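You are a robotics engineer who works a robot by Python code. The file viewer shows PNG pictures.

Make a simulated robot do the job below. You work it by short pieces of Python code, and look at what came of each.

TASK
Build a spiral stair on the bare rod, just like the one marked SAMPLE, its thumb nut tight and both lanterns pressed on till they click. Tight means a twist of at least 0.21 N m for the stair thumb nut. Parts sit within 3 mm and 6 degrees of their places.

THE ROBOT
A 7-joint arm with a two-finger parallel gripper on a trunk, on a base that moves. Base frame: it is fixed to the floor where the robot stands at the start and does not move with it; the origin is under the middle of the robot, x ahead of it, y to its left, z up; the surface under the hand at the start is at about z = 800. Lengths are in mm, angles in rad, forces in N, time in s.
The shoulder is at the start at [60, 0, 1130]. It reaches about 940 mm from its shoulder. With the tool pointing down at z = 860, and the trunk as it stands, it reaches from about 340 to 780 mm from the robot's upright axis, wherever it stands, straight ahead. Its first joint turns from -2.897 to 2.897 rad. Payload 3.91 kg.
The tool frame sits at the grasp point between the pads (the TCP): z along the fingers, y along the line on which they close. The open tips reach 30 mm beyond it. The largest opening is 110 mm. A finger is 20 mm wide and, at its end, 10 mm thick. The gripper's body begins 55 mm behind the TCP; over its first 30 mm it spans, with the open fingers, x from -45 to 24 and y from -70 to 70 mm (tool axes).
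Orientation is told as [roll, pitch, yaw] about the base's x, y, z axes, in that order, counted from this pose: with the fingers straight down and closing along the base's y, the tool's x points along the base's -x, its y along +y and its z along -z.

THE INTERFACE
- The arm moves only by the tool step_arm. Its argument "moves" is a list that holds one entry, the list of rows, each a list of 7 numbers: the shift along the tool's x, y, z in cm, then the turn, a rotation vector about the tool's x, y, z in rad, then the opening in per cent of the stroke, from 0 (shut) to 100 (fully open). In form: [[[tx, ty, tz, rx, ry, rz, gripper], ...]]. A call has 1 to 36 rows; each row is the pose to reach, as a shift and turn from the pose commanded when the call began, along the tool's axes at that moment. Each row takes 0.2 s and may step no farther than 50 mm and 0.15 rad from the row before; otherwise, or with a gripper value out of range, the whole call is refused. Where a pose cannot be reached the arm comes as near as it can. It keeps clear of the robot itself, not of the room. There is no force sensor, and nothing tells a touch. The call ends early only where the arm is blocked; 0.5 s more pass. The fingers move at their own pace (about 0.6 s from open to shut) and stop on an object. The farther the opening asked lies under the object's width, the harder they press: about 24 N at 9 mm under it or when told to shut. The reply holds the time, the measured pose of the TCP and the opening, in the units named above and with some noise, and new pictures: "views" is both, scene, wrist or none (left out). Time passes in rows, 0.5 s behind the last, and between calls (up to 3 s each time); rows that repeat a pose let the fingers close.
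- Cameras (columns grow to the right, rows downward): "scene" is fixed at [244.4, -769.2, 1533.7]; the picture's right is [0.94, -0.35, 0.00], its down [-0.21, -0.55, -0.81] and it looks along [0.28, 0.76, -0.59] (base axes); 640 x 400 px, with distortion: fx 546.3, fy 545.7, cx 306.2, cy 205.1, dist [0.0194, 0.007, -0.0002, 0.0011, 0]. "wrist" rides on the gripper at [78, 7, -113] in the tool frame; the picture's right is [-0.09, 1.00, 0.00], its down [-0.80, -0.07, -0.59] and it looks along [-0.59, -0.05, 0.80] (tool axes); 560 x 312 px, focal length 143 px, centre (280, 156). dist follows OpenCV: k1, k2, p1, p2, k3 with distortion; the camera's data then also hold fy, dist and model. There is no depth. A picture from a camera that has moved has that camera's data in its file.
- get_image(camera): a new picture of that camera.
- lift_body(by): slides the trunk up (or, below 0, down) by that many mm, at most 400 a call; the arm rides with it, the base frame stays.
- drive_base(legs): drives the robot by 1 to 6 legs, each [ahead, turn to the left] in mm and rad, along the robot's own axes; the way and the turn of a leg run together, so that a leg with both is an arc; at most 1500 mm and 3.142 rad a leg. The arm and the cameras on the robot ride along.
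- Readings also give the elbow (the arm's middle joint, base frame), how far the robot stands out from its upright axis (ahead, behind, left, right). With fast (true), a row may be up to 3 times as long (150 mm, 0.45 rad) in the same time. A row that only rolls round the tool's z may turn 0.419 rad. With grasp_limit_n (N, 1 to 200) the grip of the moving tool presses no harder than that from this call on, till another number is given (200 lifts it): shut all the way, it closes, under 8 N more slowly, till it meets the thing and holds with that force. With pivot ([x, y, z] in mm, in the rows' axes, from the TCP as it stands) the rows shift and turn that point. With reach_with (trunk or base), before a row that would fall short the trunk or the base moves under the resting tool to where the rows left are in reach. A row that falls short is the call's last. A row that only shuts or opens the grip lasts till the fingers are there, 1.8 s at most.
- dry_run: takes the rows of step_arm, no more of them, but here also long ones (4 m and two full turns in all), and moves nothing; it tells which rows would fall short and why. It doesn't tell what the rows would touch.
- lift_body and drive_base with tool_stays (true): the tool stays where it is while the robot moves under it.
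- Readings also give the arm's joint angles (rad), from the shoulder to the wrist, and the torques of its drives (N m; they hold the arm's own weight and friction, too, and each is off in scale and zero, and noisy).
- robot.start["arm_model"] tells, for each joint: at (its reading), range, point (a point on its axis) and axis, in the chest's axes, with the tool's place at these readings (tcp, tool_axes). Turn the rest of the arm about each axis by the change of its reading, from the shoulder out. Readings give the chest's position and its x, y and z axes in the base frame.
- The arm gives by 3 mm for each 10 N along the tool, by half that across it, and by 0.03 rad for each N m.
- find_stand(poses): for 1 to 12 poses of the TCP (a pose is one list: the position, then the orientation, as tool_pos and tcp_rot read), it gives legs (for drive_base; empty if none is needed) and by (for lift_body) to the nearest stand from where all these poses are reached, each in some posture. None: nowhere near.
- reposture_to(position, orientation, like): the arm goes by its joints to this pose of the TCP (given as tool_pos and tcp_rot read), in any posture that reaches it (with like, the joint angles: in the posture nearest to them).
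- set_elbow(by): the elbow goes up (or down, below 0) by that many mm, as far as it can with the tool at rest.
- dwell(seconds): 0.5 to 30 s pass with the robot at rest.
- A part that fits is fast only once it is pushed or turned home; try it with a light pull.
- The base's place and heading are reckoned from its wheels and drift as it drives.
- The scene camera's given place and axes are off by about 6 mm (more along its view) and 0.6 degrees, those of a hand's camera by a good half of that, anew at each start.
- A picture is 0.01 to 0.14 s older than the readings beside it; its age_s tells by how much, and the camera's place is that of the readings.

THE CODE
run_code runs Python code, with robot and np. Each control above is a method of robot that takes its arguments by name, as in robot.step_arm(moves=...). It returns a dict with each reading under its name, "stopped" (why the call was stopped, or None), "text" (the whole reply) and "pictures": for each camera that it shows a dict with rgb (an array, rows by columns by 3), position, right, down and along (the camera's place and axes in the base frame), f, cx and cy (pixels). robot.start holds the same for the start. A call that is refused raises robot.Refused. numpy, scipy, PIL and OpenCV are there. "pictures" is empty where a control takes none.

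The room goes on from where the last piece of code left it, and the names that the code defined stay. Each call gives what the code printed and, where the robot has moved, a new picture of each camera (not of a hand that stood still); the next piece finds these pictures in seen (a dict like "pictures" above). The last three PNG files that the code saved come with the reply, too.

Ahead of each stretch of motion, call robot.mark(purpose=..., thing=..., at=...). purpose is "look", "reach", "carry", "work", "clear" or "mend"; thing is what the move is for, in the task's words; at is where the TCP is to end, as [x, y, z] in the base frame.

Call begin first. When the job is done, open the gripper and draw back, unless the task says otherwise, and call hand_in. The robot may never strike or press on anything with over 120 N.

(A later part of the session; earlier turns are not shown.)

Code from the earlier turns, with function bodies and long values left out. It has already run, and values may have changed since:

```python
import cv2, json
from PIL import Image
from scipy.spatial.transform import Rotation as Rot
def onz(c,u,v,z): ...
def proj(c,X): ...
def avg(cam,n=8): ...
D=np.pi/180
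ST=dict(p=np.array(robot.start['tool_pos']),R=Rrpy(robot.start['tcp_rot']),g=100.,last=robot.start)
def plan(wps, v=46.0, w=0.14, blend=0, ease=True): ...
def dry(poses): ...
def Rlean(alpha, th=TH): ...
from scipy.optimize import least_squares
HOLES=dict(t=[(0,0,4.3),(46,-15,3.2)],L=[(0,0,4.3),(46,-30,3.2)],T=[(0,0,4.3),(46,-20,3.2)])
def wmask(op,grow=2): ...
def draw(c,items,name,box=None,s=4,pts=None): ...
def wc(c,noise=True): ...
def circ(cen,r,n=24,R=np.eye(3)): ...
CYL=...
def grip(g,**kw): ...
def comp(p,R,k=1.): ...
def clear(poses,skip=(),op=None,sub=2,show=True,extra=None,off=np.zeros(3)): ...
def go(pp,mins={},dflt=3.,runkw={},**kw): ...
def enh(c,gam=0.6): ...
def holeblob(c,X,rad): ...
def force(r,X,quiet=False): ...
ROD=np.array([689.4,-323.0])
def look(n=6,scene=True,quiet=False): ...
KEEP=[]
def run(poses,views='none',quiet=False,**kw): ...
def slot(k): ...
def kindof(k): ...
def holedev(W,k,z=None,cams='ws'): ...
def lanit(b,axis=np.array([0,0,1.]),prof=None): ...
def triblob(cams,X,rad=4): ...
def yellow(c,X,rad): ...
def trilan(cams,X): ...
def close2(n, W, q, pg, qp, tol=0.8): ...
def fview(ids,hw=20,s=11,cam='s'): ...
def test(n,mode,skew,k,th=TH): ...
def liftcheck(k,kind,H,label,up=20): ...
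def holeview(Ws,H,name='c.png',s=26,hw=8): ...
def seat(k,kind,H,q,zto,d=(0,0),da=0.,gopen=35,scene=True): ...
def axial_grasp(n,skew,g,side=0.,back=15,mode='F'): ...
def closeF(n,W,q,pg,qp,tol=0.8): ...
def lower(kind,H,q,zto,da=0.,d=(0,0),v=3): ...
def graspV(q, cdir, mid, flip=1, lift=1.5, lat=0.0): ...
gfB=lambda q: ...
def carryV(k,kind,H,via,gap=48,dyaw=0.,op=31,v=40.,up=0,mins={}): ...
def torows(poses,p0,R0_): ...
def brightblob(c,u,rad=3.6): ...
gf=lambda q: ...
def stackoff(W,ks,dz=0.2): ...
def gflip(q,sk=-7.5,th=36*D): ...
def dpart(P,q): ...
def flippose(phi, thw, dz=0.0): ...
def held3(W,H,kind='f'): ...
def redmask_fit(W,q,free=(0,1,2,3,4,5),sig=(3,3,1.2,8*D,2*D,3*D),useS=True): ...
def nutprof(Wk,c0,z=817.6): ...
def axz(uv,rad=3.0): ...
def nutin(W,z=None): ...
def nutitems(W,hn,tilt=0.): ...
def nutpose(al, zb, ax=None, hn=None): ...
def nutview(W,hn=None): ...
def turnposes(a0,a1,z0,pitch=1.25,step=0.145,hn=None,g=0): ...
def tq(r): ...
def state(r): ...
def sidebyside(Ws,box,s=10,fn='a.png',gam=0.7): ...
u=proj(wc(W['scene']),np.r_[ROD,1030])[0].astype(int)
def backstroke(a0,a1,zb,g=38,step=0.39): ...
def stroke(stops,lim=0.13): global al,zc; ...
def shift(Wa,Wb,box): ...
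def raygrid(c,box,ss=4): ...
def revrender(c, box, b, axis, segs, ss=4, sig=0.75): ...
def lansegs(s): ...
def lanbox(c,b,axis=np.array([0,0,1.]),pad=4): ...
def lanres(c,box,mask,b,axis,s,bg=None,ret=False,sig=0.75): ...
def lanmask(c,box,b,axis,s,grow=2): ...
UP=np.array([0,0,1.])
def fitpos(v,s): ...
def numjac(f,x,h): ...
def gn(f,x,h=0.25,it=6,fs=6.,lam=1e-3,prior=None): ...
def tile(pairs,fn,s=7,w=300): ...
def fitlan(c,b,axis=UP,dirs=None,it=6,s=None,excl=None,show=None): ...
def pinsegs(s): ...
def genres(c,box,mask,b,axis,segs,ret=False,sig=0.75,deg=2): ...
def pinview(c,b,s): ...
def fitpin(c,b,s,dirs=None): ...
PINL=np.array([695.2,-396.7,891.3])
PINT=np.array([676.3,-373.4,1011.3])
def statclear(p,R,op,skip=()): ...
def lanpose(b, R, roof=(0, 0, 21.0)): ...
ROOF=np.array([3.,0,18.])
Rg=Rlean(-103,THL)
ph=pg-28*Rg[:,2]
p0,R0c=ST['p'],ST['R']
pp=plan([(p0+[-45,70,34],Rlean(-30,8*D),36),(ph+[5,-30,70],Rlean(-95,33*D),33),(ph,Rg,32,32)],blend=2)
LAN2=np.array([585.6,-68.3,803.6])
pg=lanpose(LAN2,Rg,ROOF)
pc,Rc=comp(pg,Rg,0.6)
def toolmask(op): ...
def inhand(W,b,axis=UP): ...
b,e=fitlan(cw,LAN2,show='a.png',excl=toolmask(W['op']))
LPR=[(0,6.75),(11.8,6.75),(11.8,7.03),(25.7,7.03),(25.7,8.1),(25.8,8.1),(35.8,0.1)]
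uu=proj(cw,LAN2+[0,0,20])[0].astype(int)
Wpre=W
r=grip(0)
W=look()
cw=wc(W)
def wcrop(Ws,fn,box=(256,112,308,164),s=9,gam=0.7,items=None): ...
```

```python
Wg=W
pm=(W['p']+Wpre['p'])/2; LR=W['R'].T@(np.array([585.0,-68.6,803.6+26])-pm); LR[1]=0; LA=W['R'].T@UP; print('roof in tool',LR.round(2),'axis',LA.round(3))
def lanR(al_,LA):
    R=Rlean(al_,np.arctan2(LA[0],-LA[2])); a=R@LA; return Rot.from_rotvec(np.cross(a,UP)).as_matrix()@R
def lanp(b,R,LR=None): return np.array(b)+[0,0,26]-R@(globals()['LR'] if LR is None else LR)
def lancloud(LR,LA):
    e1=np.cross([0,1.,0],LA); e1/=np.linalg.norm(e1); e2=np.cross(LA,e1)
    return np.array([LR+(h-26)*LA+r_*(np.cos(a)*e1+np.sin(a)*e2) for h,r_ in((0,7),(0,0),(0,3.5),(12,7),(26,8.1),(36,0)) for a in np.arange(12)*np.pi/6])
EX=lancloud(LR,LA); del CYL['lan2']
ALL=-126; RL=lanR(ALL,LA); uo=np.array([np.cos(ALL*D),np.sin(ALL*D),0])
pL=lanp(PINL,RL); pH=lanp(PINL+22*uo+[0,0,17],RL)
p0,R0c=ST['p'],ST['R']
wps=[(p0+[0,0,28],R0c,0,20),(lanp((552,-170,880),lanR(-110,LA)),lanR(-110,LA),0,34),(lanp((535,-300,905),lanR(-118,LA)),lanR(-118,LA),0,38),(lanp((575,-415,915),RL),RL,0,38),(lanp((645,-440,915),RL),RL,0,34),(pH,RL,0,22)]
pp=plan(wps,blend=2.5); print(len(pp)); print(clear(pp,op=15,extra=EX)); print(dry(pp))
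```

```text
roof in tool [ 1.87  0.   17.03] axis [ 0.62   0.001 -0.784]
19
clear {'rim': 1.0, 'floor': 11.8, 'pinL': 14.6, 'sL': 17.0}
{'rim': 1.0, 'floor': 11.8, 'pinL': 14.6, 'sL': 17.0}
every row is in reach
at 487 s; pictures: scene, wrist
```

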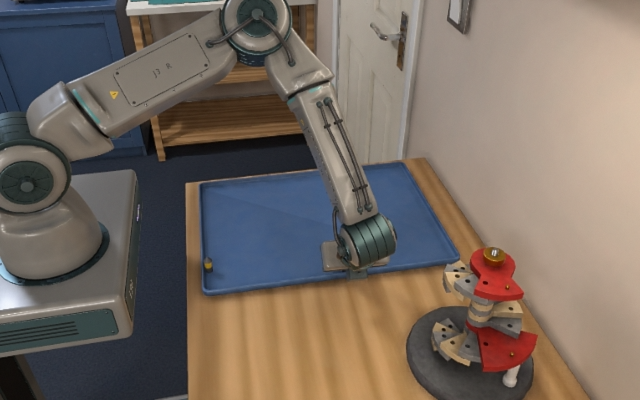

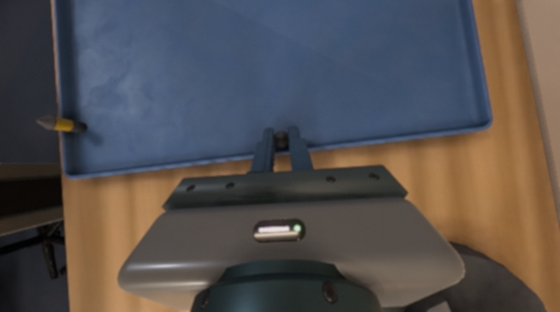

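```python
wps[0]=(p0+[0,3,42],R0c,0,20)
pp=plan(wps,blend=2.2)
robot.mark(purpose='carry',thing='lantern',at=[float(x) for x in pL])
r=go(pp,mins=dict(rim=2),op=15,extra=EX); W=look(8); cw=wc(W); F=force(r,PINL)
def lanitems(W,LR,LA): 
    a=W['R']@LA; C=W['p']+W['R']@LR; return [circ(C,8.1),circ(C+10*a,0.4)]
wcrop([Wg,W],'a.png',box=(256,96,308,160),s=13,gam=0.6,items=[lanitems(Wg,LR,LA),lanitems(W,LR,LA)+[circ(PINL,3),circ(PINL+[0,0,7],2)]])
```

```text
clear {'rim': 2.4, 'floor': 12.2, 'pinL': 14.6, 'sL': 17.0}
t 490.8 open 15.0 q [ 0.41  1.36 -0.78  0.69  1.4   1.6   1.05] chest z 1128.7
at [ 674.03 -423.41  946.46] err [-1.16  0.82 -0.04] [ 0.05 -0.21  0.01]
F on hand [-0.2 -0.  -0.4] dtau [-0.01 -0.62  0.36  0.33  0.1   0.01 -0.03]
at 491 s; pictures: scene, wrist, a.png
```

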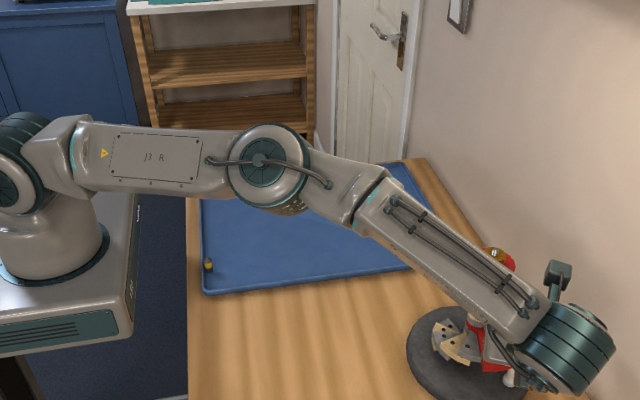

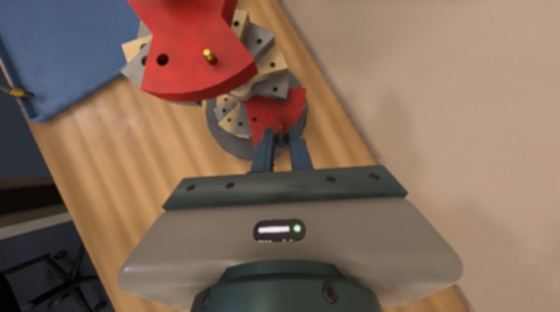

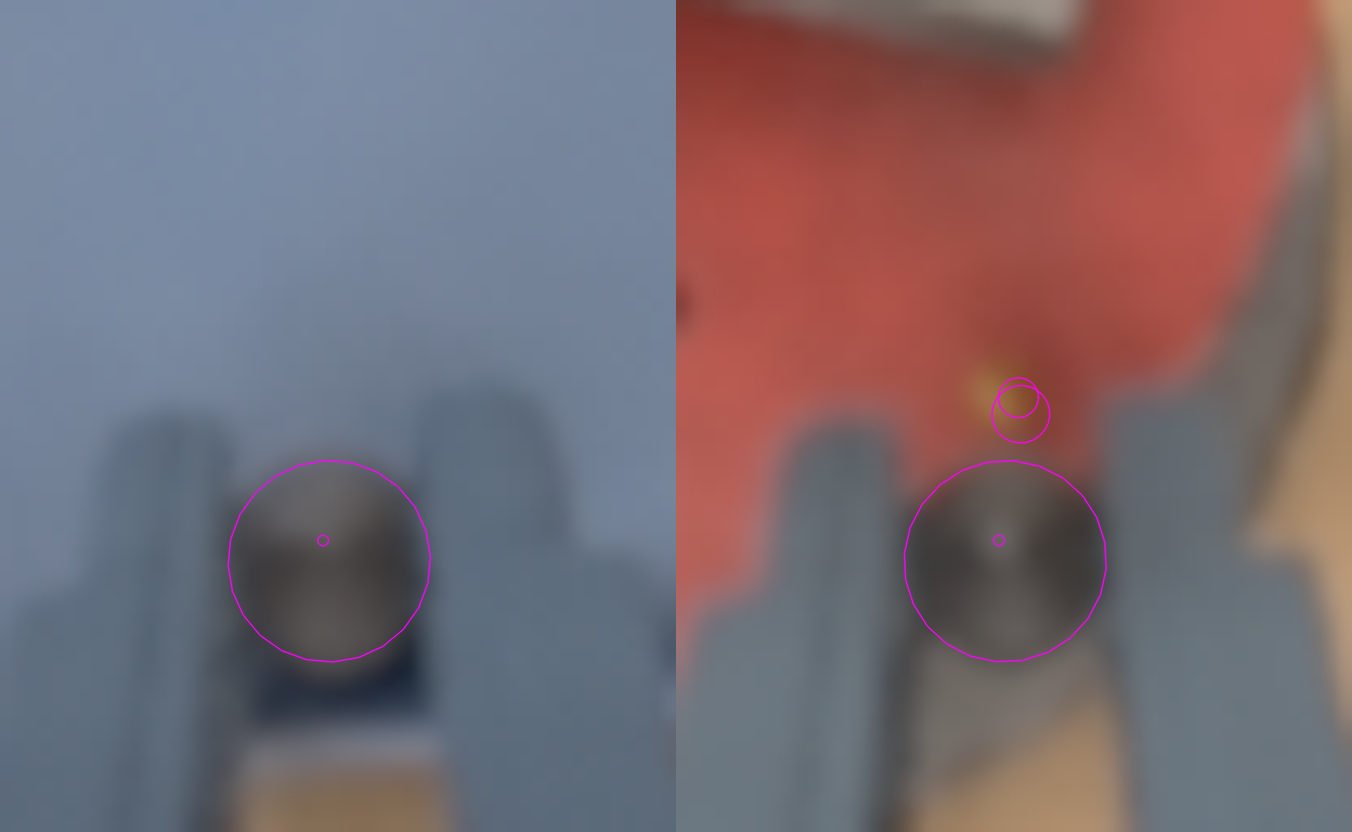

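```python
big=avg('wrist',24); W['rgb']=big['rgb']; cw=wc(W)
uu=proj(cw,PINT+[0,0,4])[0].astype(int); print(uu,np.linalg.norm(cw['position']-PINT),cw['position'])
draw(enh(cw,0.7),[circ(PINT,2.5),circ(PINT+[0,0,8],2.5)],'a.png',(uu[0]-20,uu[1]-20,uu[0]+20,uu[1]+20),20)
u2=proj(cw,PINL+[0,0,4])[0].astype(int)
im=cw['rgb'][u2[1]-10:u2[1]+28,u2[0]-14:u2[0]+14]
k_=np.median((im[...,1]/im[...,0])[:5]); f=im[...,1]-k_*im[...,0]
f2=im[...,1]-im[...,2]
T=[np.clip(255*(im/200)**0.8,0,255)]+[np.repeat(np.clip(x,0,255)[...,None],3,2) for x in (60+f*6,40+f2*6,im[...,0]*2)]
Image.fromarray(np.hstack([cv2.resize(t.astype(np.uint8),None,fx=14,fy=14,interpolation=cv2.INTER_CUBIC) for t in T])).save('b.png'); print(u2)
for k in (6,16): holedev(W,k,cams='w')
```

```text
[214  58] 94.56650570117104 [ 670.90700005 -435.52585551 1082.39231765]
[282 127]
hole 6 dev,r (wrist; scene) [-2.2  43.08]
hole 16 dev,r (wrist; scene) [-0.08 46.18]
at 491 s; pictures: a.png, b.png
```

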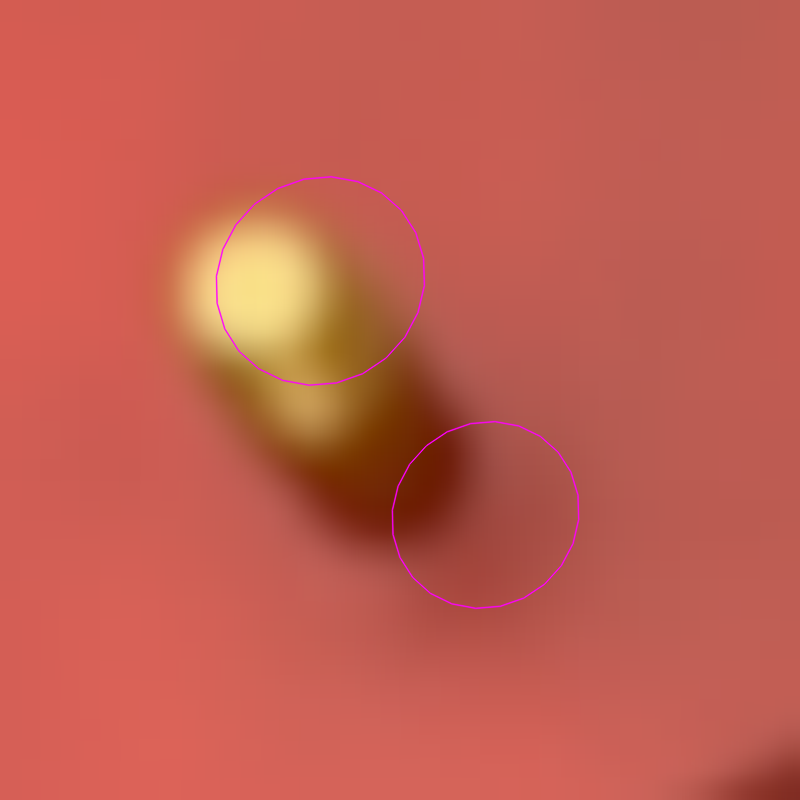

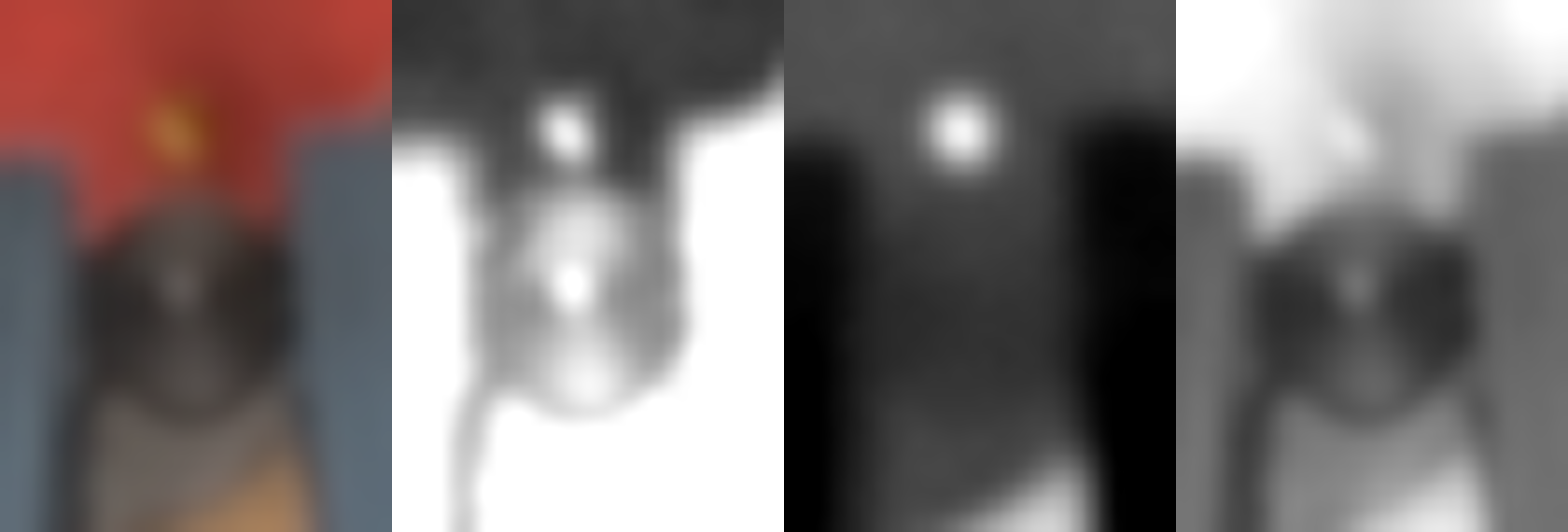

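```python
def brass(c,X,rad=3.6):
    im=c['rgb']; uv=proj(c,X)[0]; V,U=np.mgrid[:im.shape[0],:im.shape[1]]+.5; f=im[...,1]-im[...,2]
    for k in range(6):
        d=np.hypot(U-uv[0],V-uv[1]); bg=np.median(f[(d>rad)&(d<rad+1.5)]); top=f[d<rad].max(); w=np.clip(f-bg-0.3*(top-bg),0,0.5*(top-bg))*(d<rad); uv=np.array([(w*U).sum(),(w*V).sum()])/w.sum()
    return uv
def holexy(W,k,rad=3.8):
    s=slot(k); an=s[3]+HOLES[kindof(k)][1][1]*D; X=np.r_[ROD+46*np.array([np.cos(an),np.sin(an)]),s[2]]; c=wc(W); return onz(c,*holeblob(c,X,rad),s[2])[:2]
uv=brass(cw,PINL+[-1.5,1,6]); PLm=onz(cw,*uv,PINL[2]+5.5); print(uv.round(2),PLm.round(2))
H6=holexy(W,6); H16=holexy(W,16,7); PT=onz(cw,*brass(cw,PINT+[-1.5,1,6],7),PINT[2]+5.5)[:2]; print(H6,H16,PT)
base=W['p']+W['R']@(LR-26*LA); print('base',base.round(2),'tilt',(W['R']@LA).round(4))
Wh0=W
dv=np.r_[PLm[:2]-base[:2],PINL[2]+9.5-base[2]]; print(dv,'cmd base after',(ST['p']+dv+ST['R']@(LR-26*LA)).round(2))
r=go(plan([(ST['p']+dv,ST['R'],0,12)]),mins=dict(pinL=1),op=15,extra=EX); W=look(16); F=force(r,PINL)
def lanoff(W):
    d6=holexy(W,6)-H6; d16=holexy(W,16,7)-H16; dT=onz(wc(W),*brass(wc(W),np.r_[PT,PINT[2]+5.5],7),PINT[2]+5.5)[:2]-PT
    base=W['p']+W['R']@(LR-26*LA); print('shifts',d6.round(2),d16.round(2),dT.round(2),'base-pin',(base[:2]-PLm[:2]-d6).round(2),(base[:2]-PLm[:2]-d16).round(2),(base[:2]-PLm[:2]-dT).round(2),'h',round(base[2]-PINL[2],2))
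    return base[:2]-PLm[:2]-d6
lanoff(W)
wcrop([Wh0,W],'a.png',box=(246,96,308,160),s=12,gam=0.6,items=[lanitems(Wh0,LR,LA)+[circ(np.r_[H6,891.3],3.2)],lanitems(W,LR,LA)+[circ(np.r_[H6,891.3],3.2)]])
```

```text
[280.67 126.4 ] [ 693.91 -394.77  896.8 ]
[ 673.60687919 -363.08515896] [ 655.04205075 -351.38018538] [ 675.10216449 -370.8585393 ]
base [ 681.24 -413.64  908.29] tilt [-0.0036 -0.0009  1.    ]
[12.67355374 18.87344355 -7.49322164] cmd base after [ 694.94 -395.62  900.81]
clear {'pinL': 0.8, 'sL': 1.5, 'tT': 19.0}
NOT RUN {'pinL': 0.8, 'sL': 1.5} every row is in reach
Traceback (most recent call last):
  File "code289", line 13, in <module>
    r=go(plan([(ST['p']+dv,ST['R'],0,12)]),mins=dict(pinL=1),op=15,extra=EX); W=look(16); F=force(r,PINL)
  File "code35", line 29, in go
    if bad or 'every row' not in t: print('NOT RUN',bad,t); raise RuntimeError('path flagged')
                                                            ^^^^^^^^^^^^^^^^^^^^^^^^^^^^^^^^^^
RuntimeError: path flagged
at 491 s; pictures: scene, wrist
```

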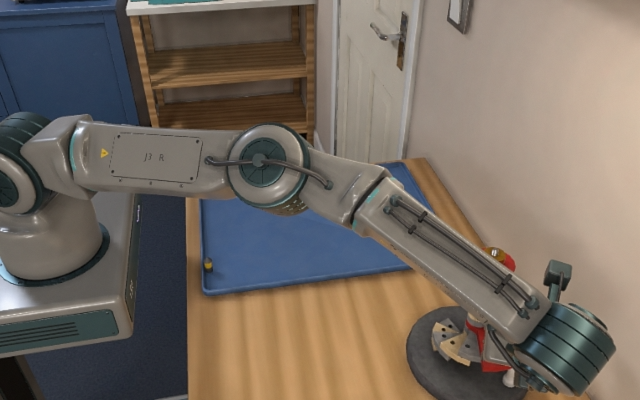

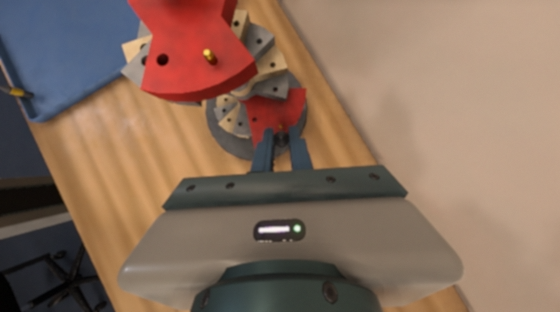

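```python
CYL['pinL']=(PINL[0],PINL[1],2.5,897.3,891); CYL['pinT']=(PINT[0],PINT[1],2.5,1017.3,1011)
H5=holexy(W,5); H4=holexy(W,4)
r=go(plan([(ST['p']+dv,ST['R'],0,12)]),mins=dict(pinL=1,sL=1),op=15,extra=EX); W=look(16); F=force(r,PINL)
def lanoff(W):
    ds=[holexy(W,6)-H6,holexy(W,5)-H5,holexy(W,4)-H4,holexy(W,16,7)-H16,onz(wc(W),*brass(wc(W),np.r_[PT,PINT[2]+5.5],7),PINT[2]+5.5)[:2]-PT]
    base=W['p']+W['R']@(LR-26*LA); o=np.array([base[:2]-PLm[:2]-d for d in ds]); print('base-pin by holes 6,5,4,T hole,T pin:',o.round(2).tolist(),'h',round(base[2]-PINL[2],2))
    return o
lanoff(W)
wcrop([Wh0,W],'a.png',box=(226,96,308,160),s=10,gam=0.6,items=[lanitems(x,LR,LA)+[circ(np.r_[H6,891.3],3.2),circ(np.r_[H5,879.3],3.2),circ(np.r_[H4,867.3],3.2)] for x in (Wh0,W)])
```

```text
clear {'sL': 1.5, 'pinL': 3.5, 'tT': 19.0}
t 492.0 open 15.0 q [ 0.35  1.36 -0.81  0.75  1.44  1.58  1.04] chest z 1126.3
at [ 686.41 -403.65  938.99] err [-1.45  1.71 -0.02] [ 0.1 -0.2 -0. ]
F on hand [ 0.2 -0.3 -0.3] dtau [-0.08 -0.19  0.18 -0.31 -0.01  0.08  0.03]
base-pin by holes 6,5,4,T hole,T pin: [[0.03, 1.4], [-0.05, 1.12], [-0.17, 0.97], [0.33, 1.02], [-0.13, 0.92]] h 9.53
at 492 s; pictures: scene, wrist, a.png
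```

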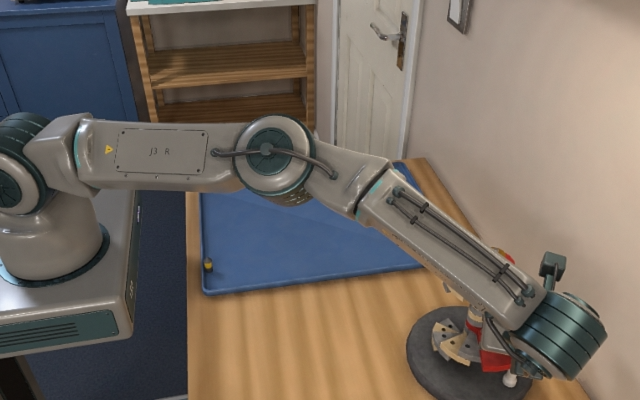

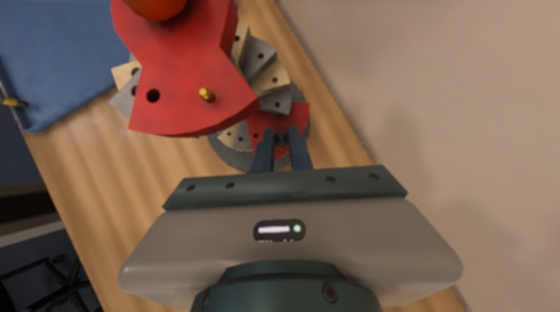

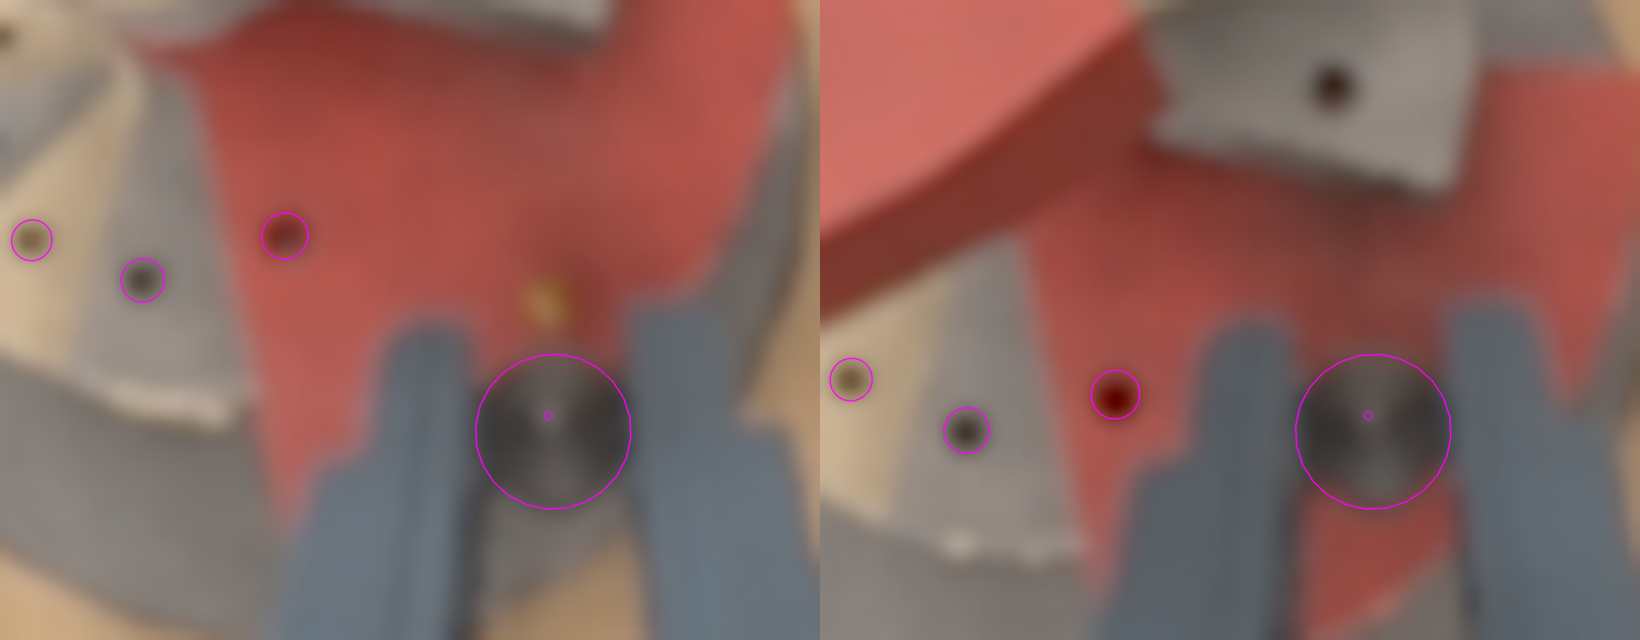

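```python
def basez(p=None): return ((ST['p'] if p is None else p)+ST['R']@(LR-26*LA))
p0=ST['p'].copy(); R0c=ST['R']
r=run([(p0+[0,-1.0,-1.2],R0c,0),(p0+[0,-1.1,-2.6],R0c,0),(p0+[0,-1.1,-4.3],R0c,0),(p0+[0,-1.1,-6],R0c,0)]); W=look(12); F=force(r,PINL); lanoff(W); print('cmd h',basez()[2]-PINL[2])
wcrop([KEEP[-2],W],'a.png',box=(246,110,308,166),s=13,gam=0.6,items=[lanitems(x,LR,LA)+[circ(np.r_[H6,891.3],3.2)] for x in (KEEP[-2],W)])
```

```text
t 493.1 open 15.0 q [ 0.36  1.37 -0.8   0.73  1.44  1.57  1.04] chest z 1126.3
at [ 687.3  -405.58  932.52] err [-0.56  0.88 -0.49] [ 0.08 -0.24  0.04]
F on hand [ 0.7 -0.4 -0.3] dtau [ 0.06  0.15 -0.09 -0.14 -0.04  0.14  0.05]
base-pin by holes 6,5,4,T hole,T pin: [[0.66, -0.16], [0.8, -0.38], [0.42, -0.45], [1.43, 0.1], [0.58, -0.72]] h 3.06
cmd h 3.5067783567980086
at 493 s; pictures: scene, wrist, a.png
```

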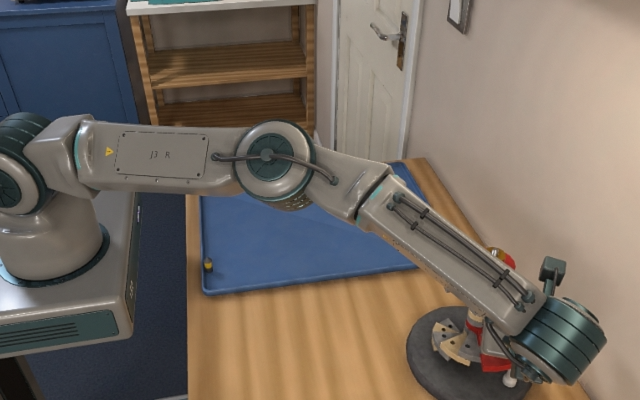

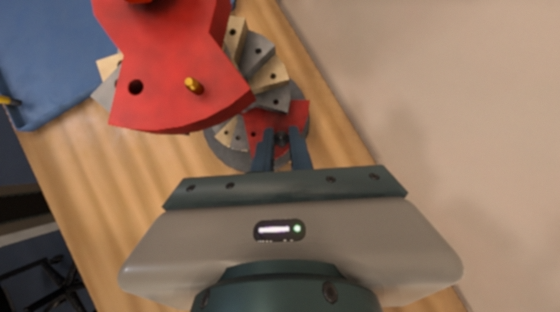

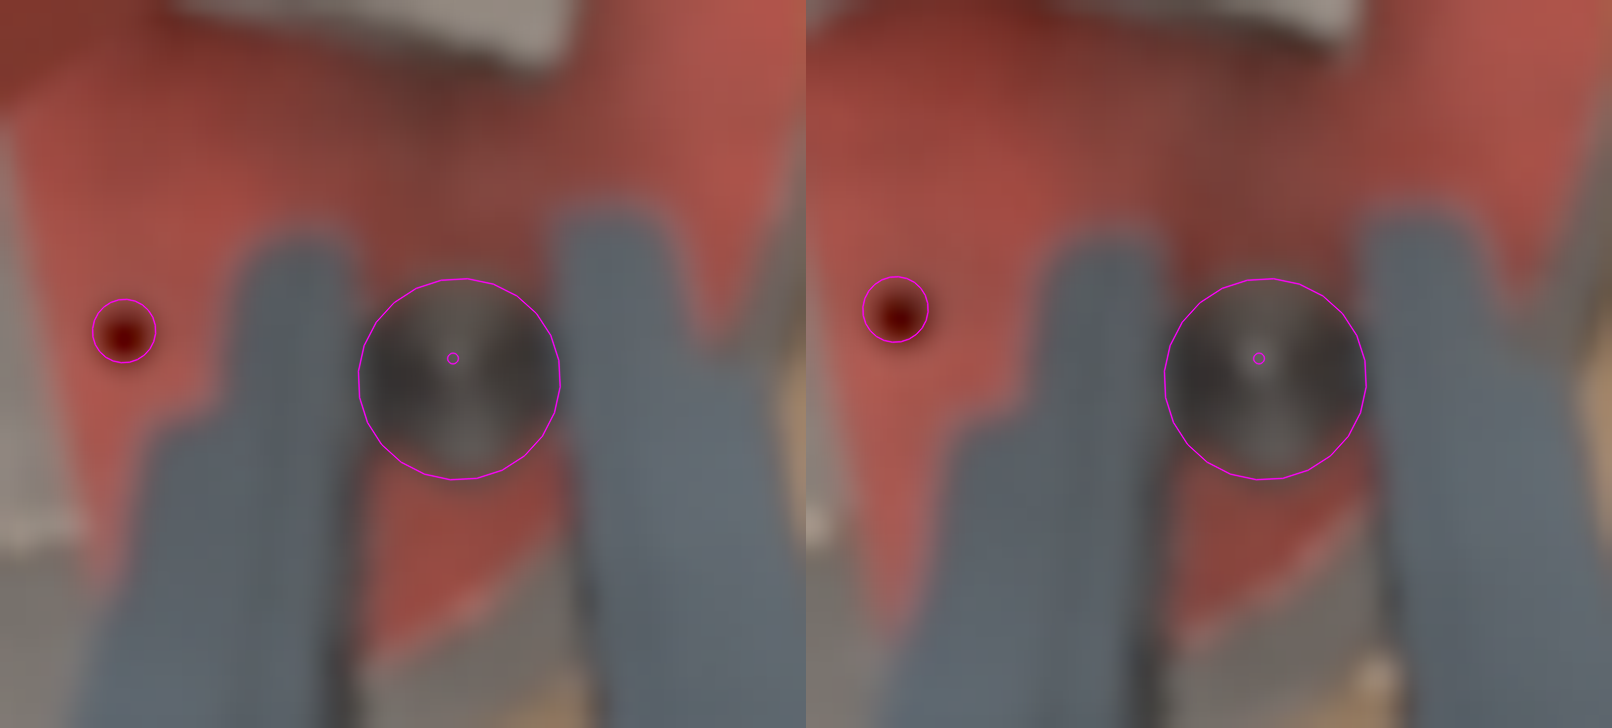

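```python
def handfix(W):
    c=wc(W); X=np.array([np.r_[H16,1011.3],np.r_[PT,PINT[2]+5.5],np.r_[H6,891.3],np.r_[H5,879.3],np.r_[H4,867.3]])
    uv=np.array([holeblob(c,X[0],8),brass(c,X[1],8)]+[holeblob(c,x,3.8) for x in X[2:]])
    s=least_squares(lambda d:(proj(c,X-d)-uv).ravel(),np.zeros(3)); base=W['p']+s.x+W['R']@(LR-26*LA)
    print('base-pin',(base-np.r_[PLm[:2],891.3]).round(2),'res',s.fun.round(1)); return base
for k in KEEP[-2:]: handfix(k)
p0=ST['p'].copy()
r=run([(p0+[-0.2,0.1,-1.7],R0c,0),(p0+[-0.3,0.2,-3.4],R0c,0),(p0+[-0.3,0.2,-5],R0c,0)]); W=look(12); F=force(r,PINL); handfix(W); print('cmd h',basez()[2]-PINL[2])
wcrop([KEEP[-2],W],'a.png',box=(246,110,308,166),s=13,gam=0.6,items=[lanitems(x,LR,LA)+[circ(np.r_[H6,891.3],3.2)] for x in (KEEP[-2],W)])
```

```text
base-pin [-0.24  1.37  8.91] res [-0.   0.2 -0.  -0.1  0.  -0.2  0.1 -0.   0.   0.1]
base-pin [ 0.46 -0.11  2.46] res [ 0.   0.1 -0.  -0.1  0.  -0.2  0.2 -0.1 -0.1  0.1]
t 494.0 open 15.0 q [ 0.36  1.38 -0.8   0.73  1.44  1.57  1.04] chest z 1126.5
at [ 686.67 -405.3   931.29] err [-0.89  0.96  3.28] [-0.   -0.57  0.08]
F on hand [ 1.6 -1.   6. ] dtau [ 0.05  4.46  0.51  1.83 -1.01 -0.08  0.07]
base-pin [ 0.76 -0.38  1.32] res [-0.2  0.2  0.2 -0.  -0.2 -0.3  0.  -0.1  0.   0. ]
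cmd h -1.4932216432019914
at 494 s; pictures: scene, wrist, a.png
```

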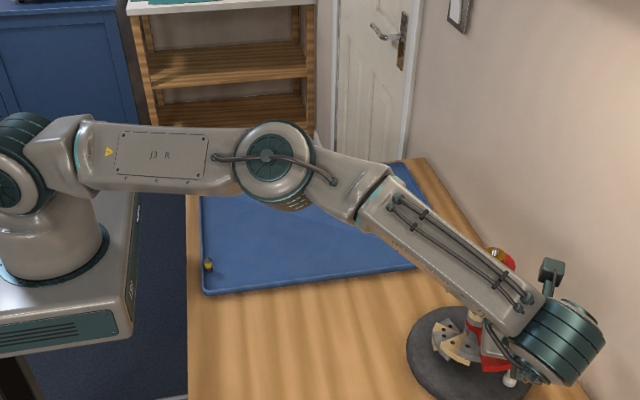

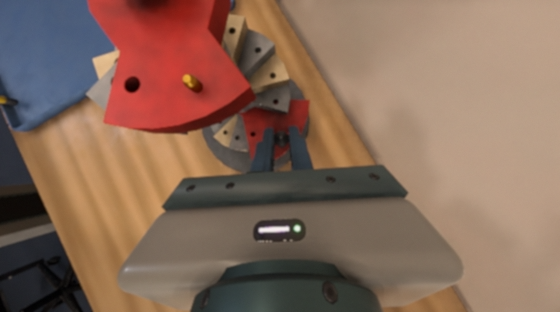

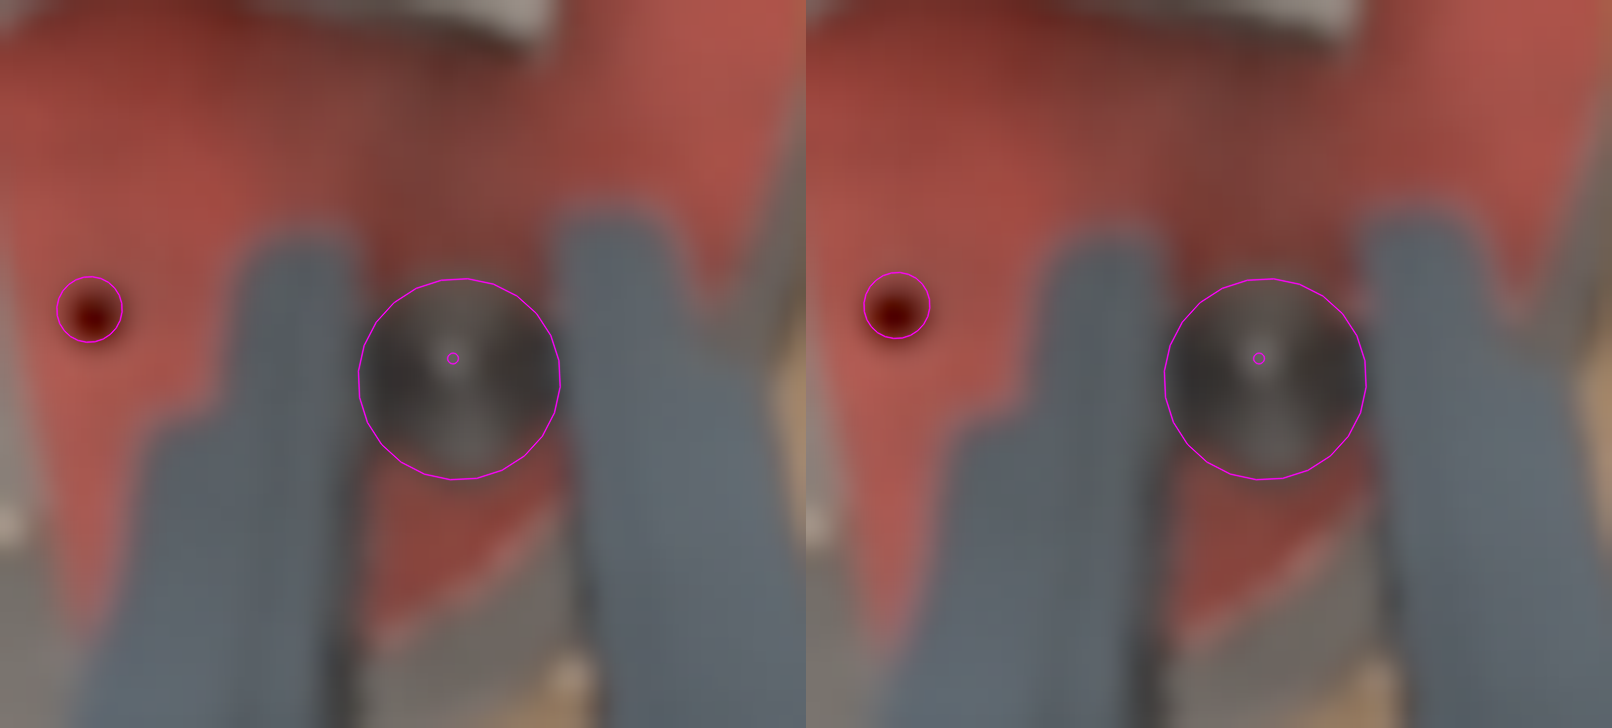

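```python
robot.mark(purpose='work',thing='lantern',at=[float(x) for x in pL])
def press(dz,dxy=(0,0),n=3):
    p0=ST['p'].copy(); return run([(p0+np.r_[dxy,-dz]*(i+1)/n,ST['R'],0) for i in range(n)],quiet=True)
def report(r,X):
    global W
    W=look(12,quiet=True); F=force(r,X); handfix(W); print('open',r['opening'],'cmd h',round(basez()[2]-X[2],2))
    wcrop([KEEP[-2],W],'a.png',box=(246,110,308,166),s=13,gam=0.6,items=[lanitems(x,LR,LA) for x in (KEEP[-2],W)])
r=press(4,(-0.3,0.2)); report(r,PINL)
```

```text
F on hand [ 0.5 -0.2 12.6] dtau [ 0.51  9.28  0.87  2.86 -1.62 -0.71 -0.  ]
base-pin [0.43 0.25 0.91] res [-0.1  0.2  0.  -0.1 -0.  -0.3  0.  -0.2  0.1  0.2]
open 15.0 cmd h -5.49
at 495 s; pictures: scene, wrist, a.png
```

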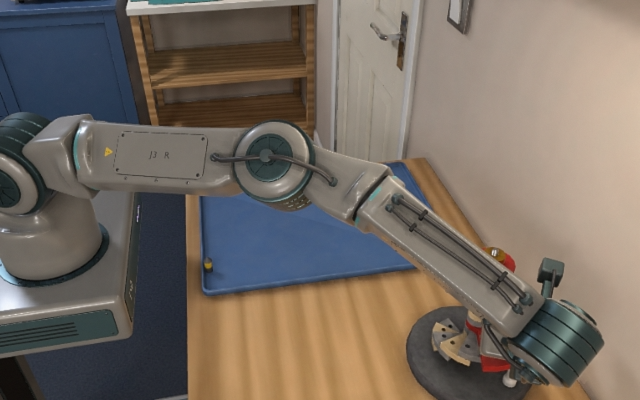

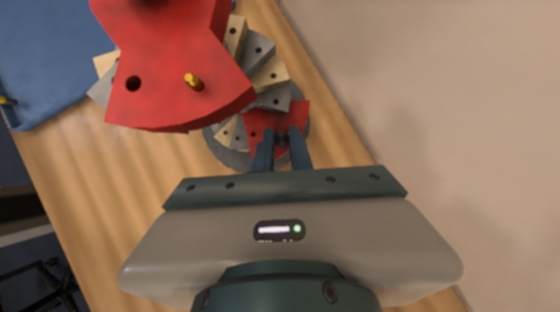

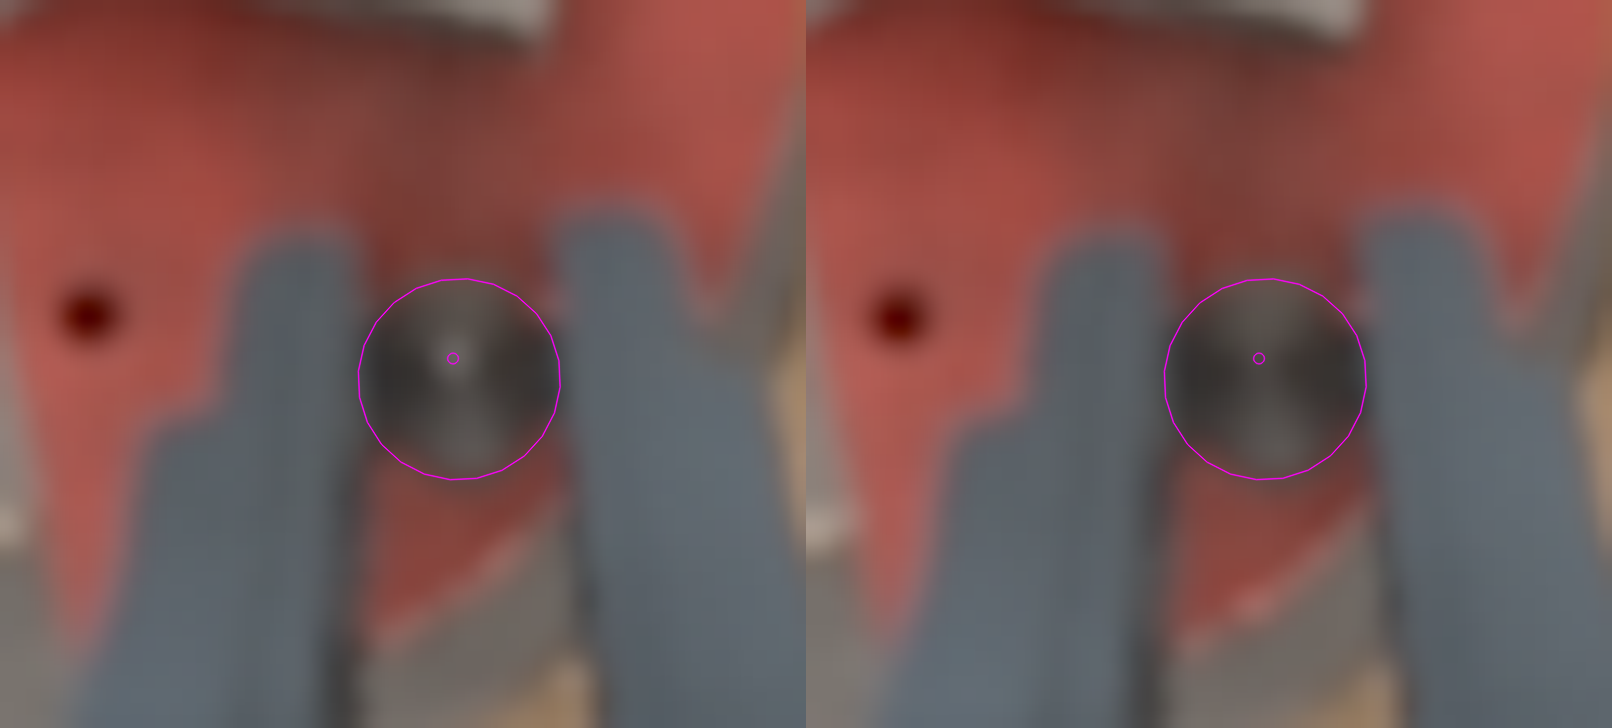

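```python
r=press(5); report(r,PINL)
```

```text
F on hand [ 1.4 -0.7 16.6] dtau [ 0.14 12.09  0.49  4.29 -2.31 -0.78 -0.02]
base-pin [ 0.29  0.45 -1.9 ] res [ 0.   0.2 -0.2 -0.   0.1 -0.3  0.2 -0.1  0.3  0. ]
open 15.1 cmd h -10.49
at 496 s; pictures: scene, wrist, a.png
```

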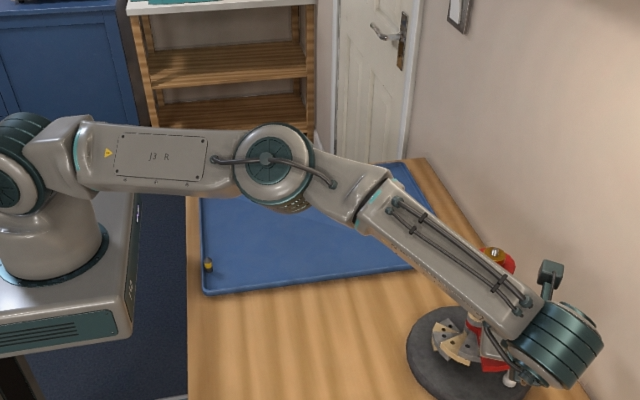

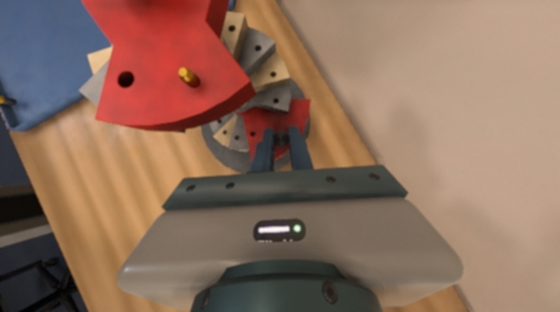

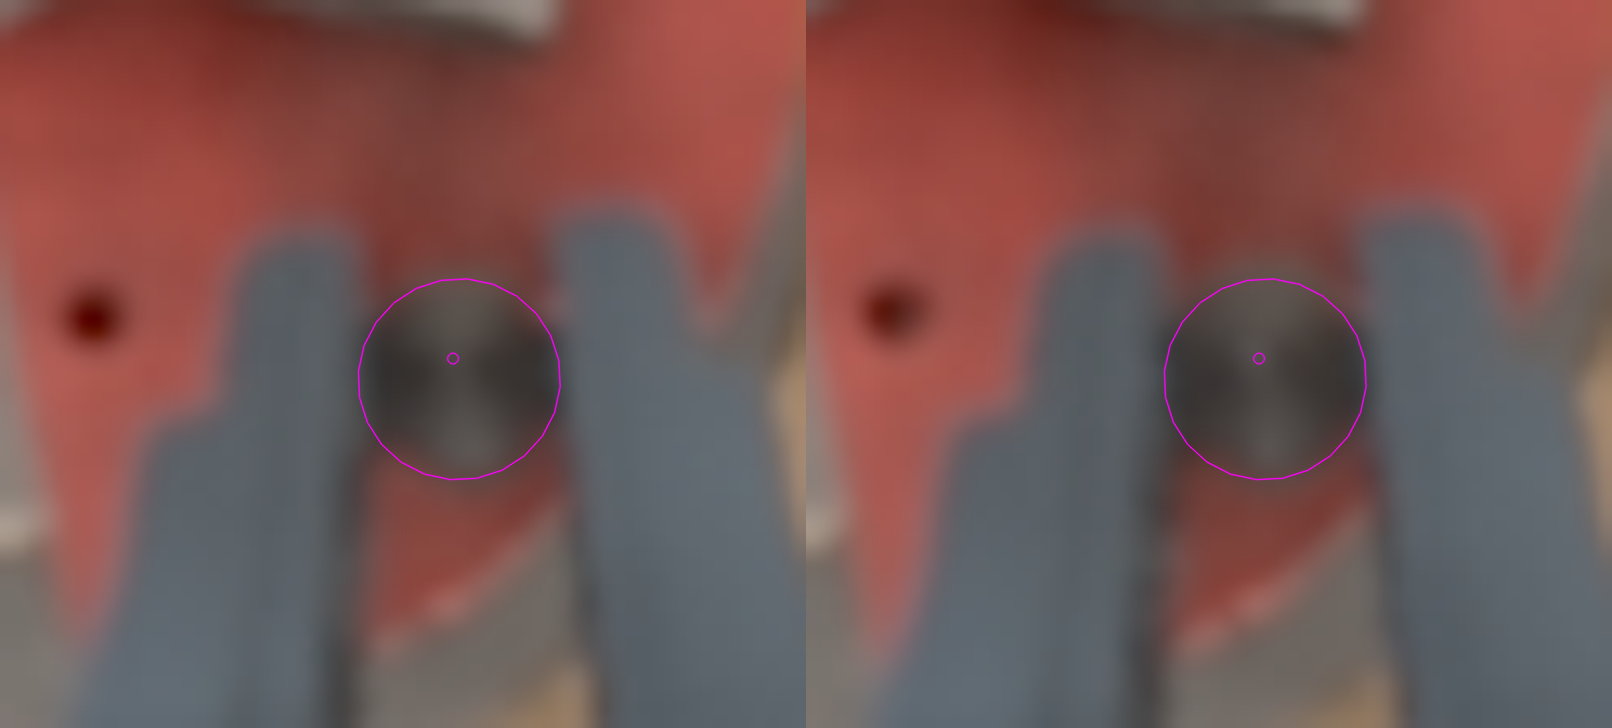

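```python
from scipy.ndimage import map_coordinates as mc
big=avg('wrist',24); W['rgb']=big['rgb']
def prof(W_):
    im=W_['rgb']; f=(im[...,0]-im[...,1])/(im[...,0]+im[...,1]); return f[126:152,279:284].mean(1)
for k in KEEP[-5:]:
    f=prof(k); v=np.arange(126,152)+.5; lo=f[8:16].mean()
    t=(f[:2].mean()+lo)/2; b_=(f[-3:].mean()+lo)/2
    print(np.interp(-t,-f[1:8],v[1:8]).round(2),np.interp(b_,f[17:25],v[17:25]).round(2),k['p'].round(2))
c=wc(W)
for s in (0,2.8):
    P=proj(c,circ(W['p']+W['R']@(LR+s*LA),8.1)); B=proj(c,circ(W['p']+W['R']@(LR+(s-26)*LA),6.75)); print(s,P[:,1].min().round(2),P[:,1].max().round(2),B[:,1].max().round(2))
sidebyside(KEEP[-4:],(480,330,540,395),7,'b.png')
```

```text
131.44 146.46 [ 686.41 -403.65  938.99]
131.27 146.67 [ 687.3  -405.58  932.52]
131.28 146.78 [ 686.67 -405.3   931.29]
131.25 146.88 [ 686.74 -404.98  930.73]
130.39 146.92 [ 686.71 -405.01  927.77]
0 131.46 146.89 147.92
2.8 130.89 146.62 147.7
at 496 s; pictures: b.png
```

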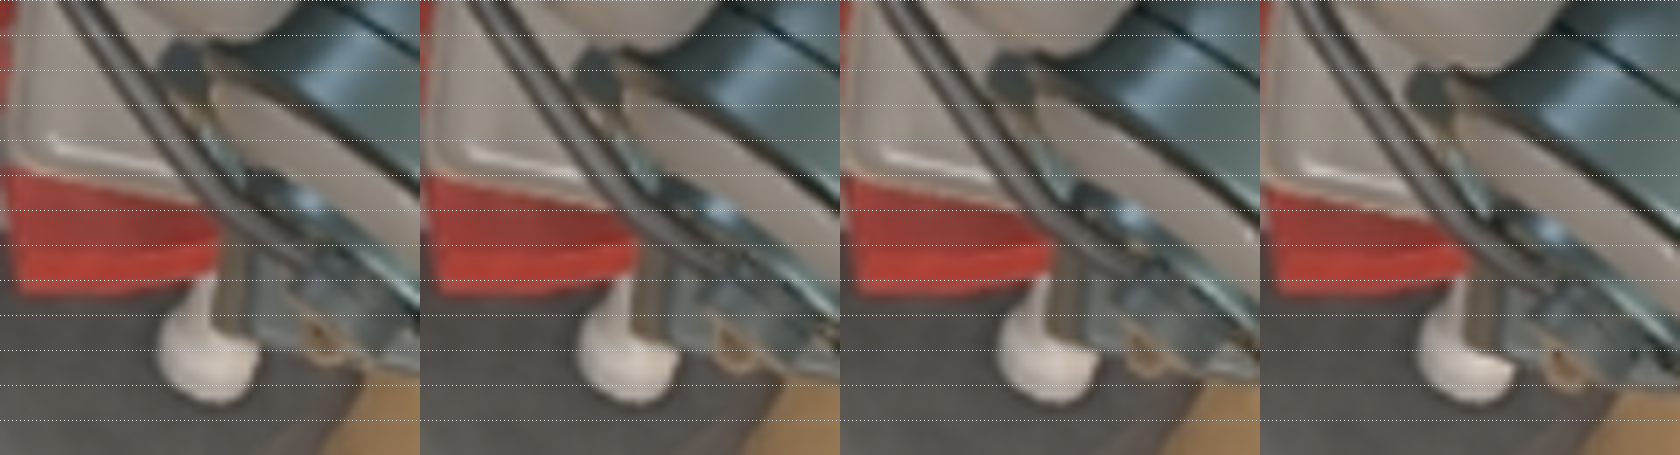

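```python
p0=ST['p'].copy()
r=run([(p0+[0,0,z_],R0c,0) for z_ in (3.5,7,9.2,10.4,11.4)],quiet=True); report(r,PINL)
f=prof(W); v=np.arange(126,152)+.5; lo=f[8:16].mean(); print(np.interp(-(f[:2].mean()+lo)/2,-f[1:8],v[1:8]).round(2))
```

```text
F on hand [-0.1 -0.1 -5. ] dtau [-0.05 -3.75  0.17 -1.04  0.65  0.27  0.04]
base-pin [ 0.11 -0.24 -1.2 ] res [-0.2  0.3  0.2 -0.  -0.1 -0.5  0.1 -0.2  0.1 -0.1]
open 15.0 cmd h 0.91
130.4
at 497 s; pictures: scene, wrist, a.png
```

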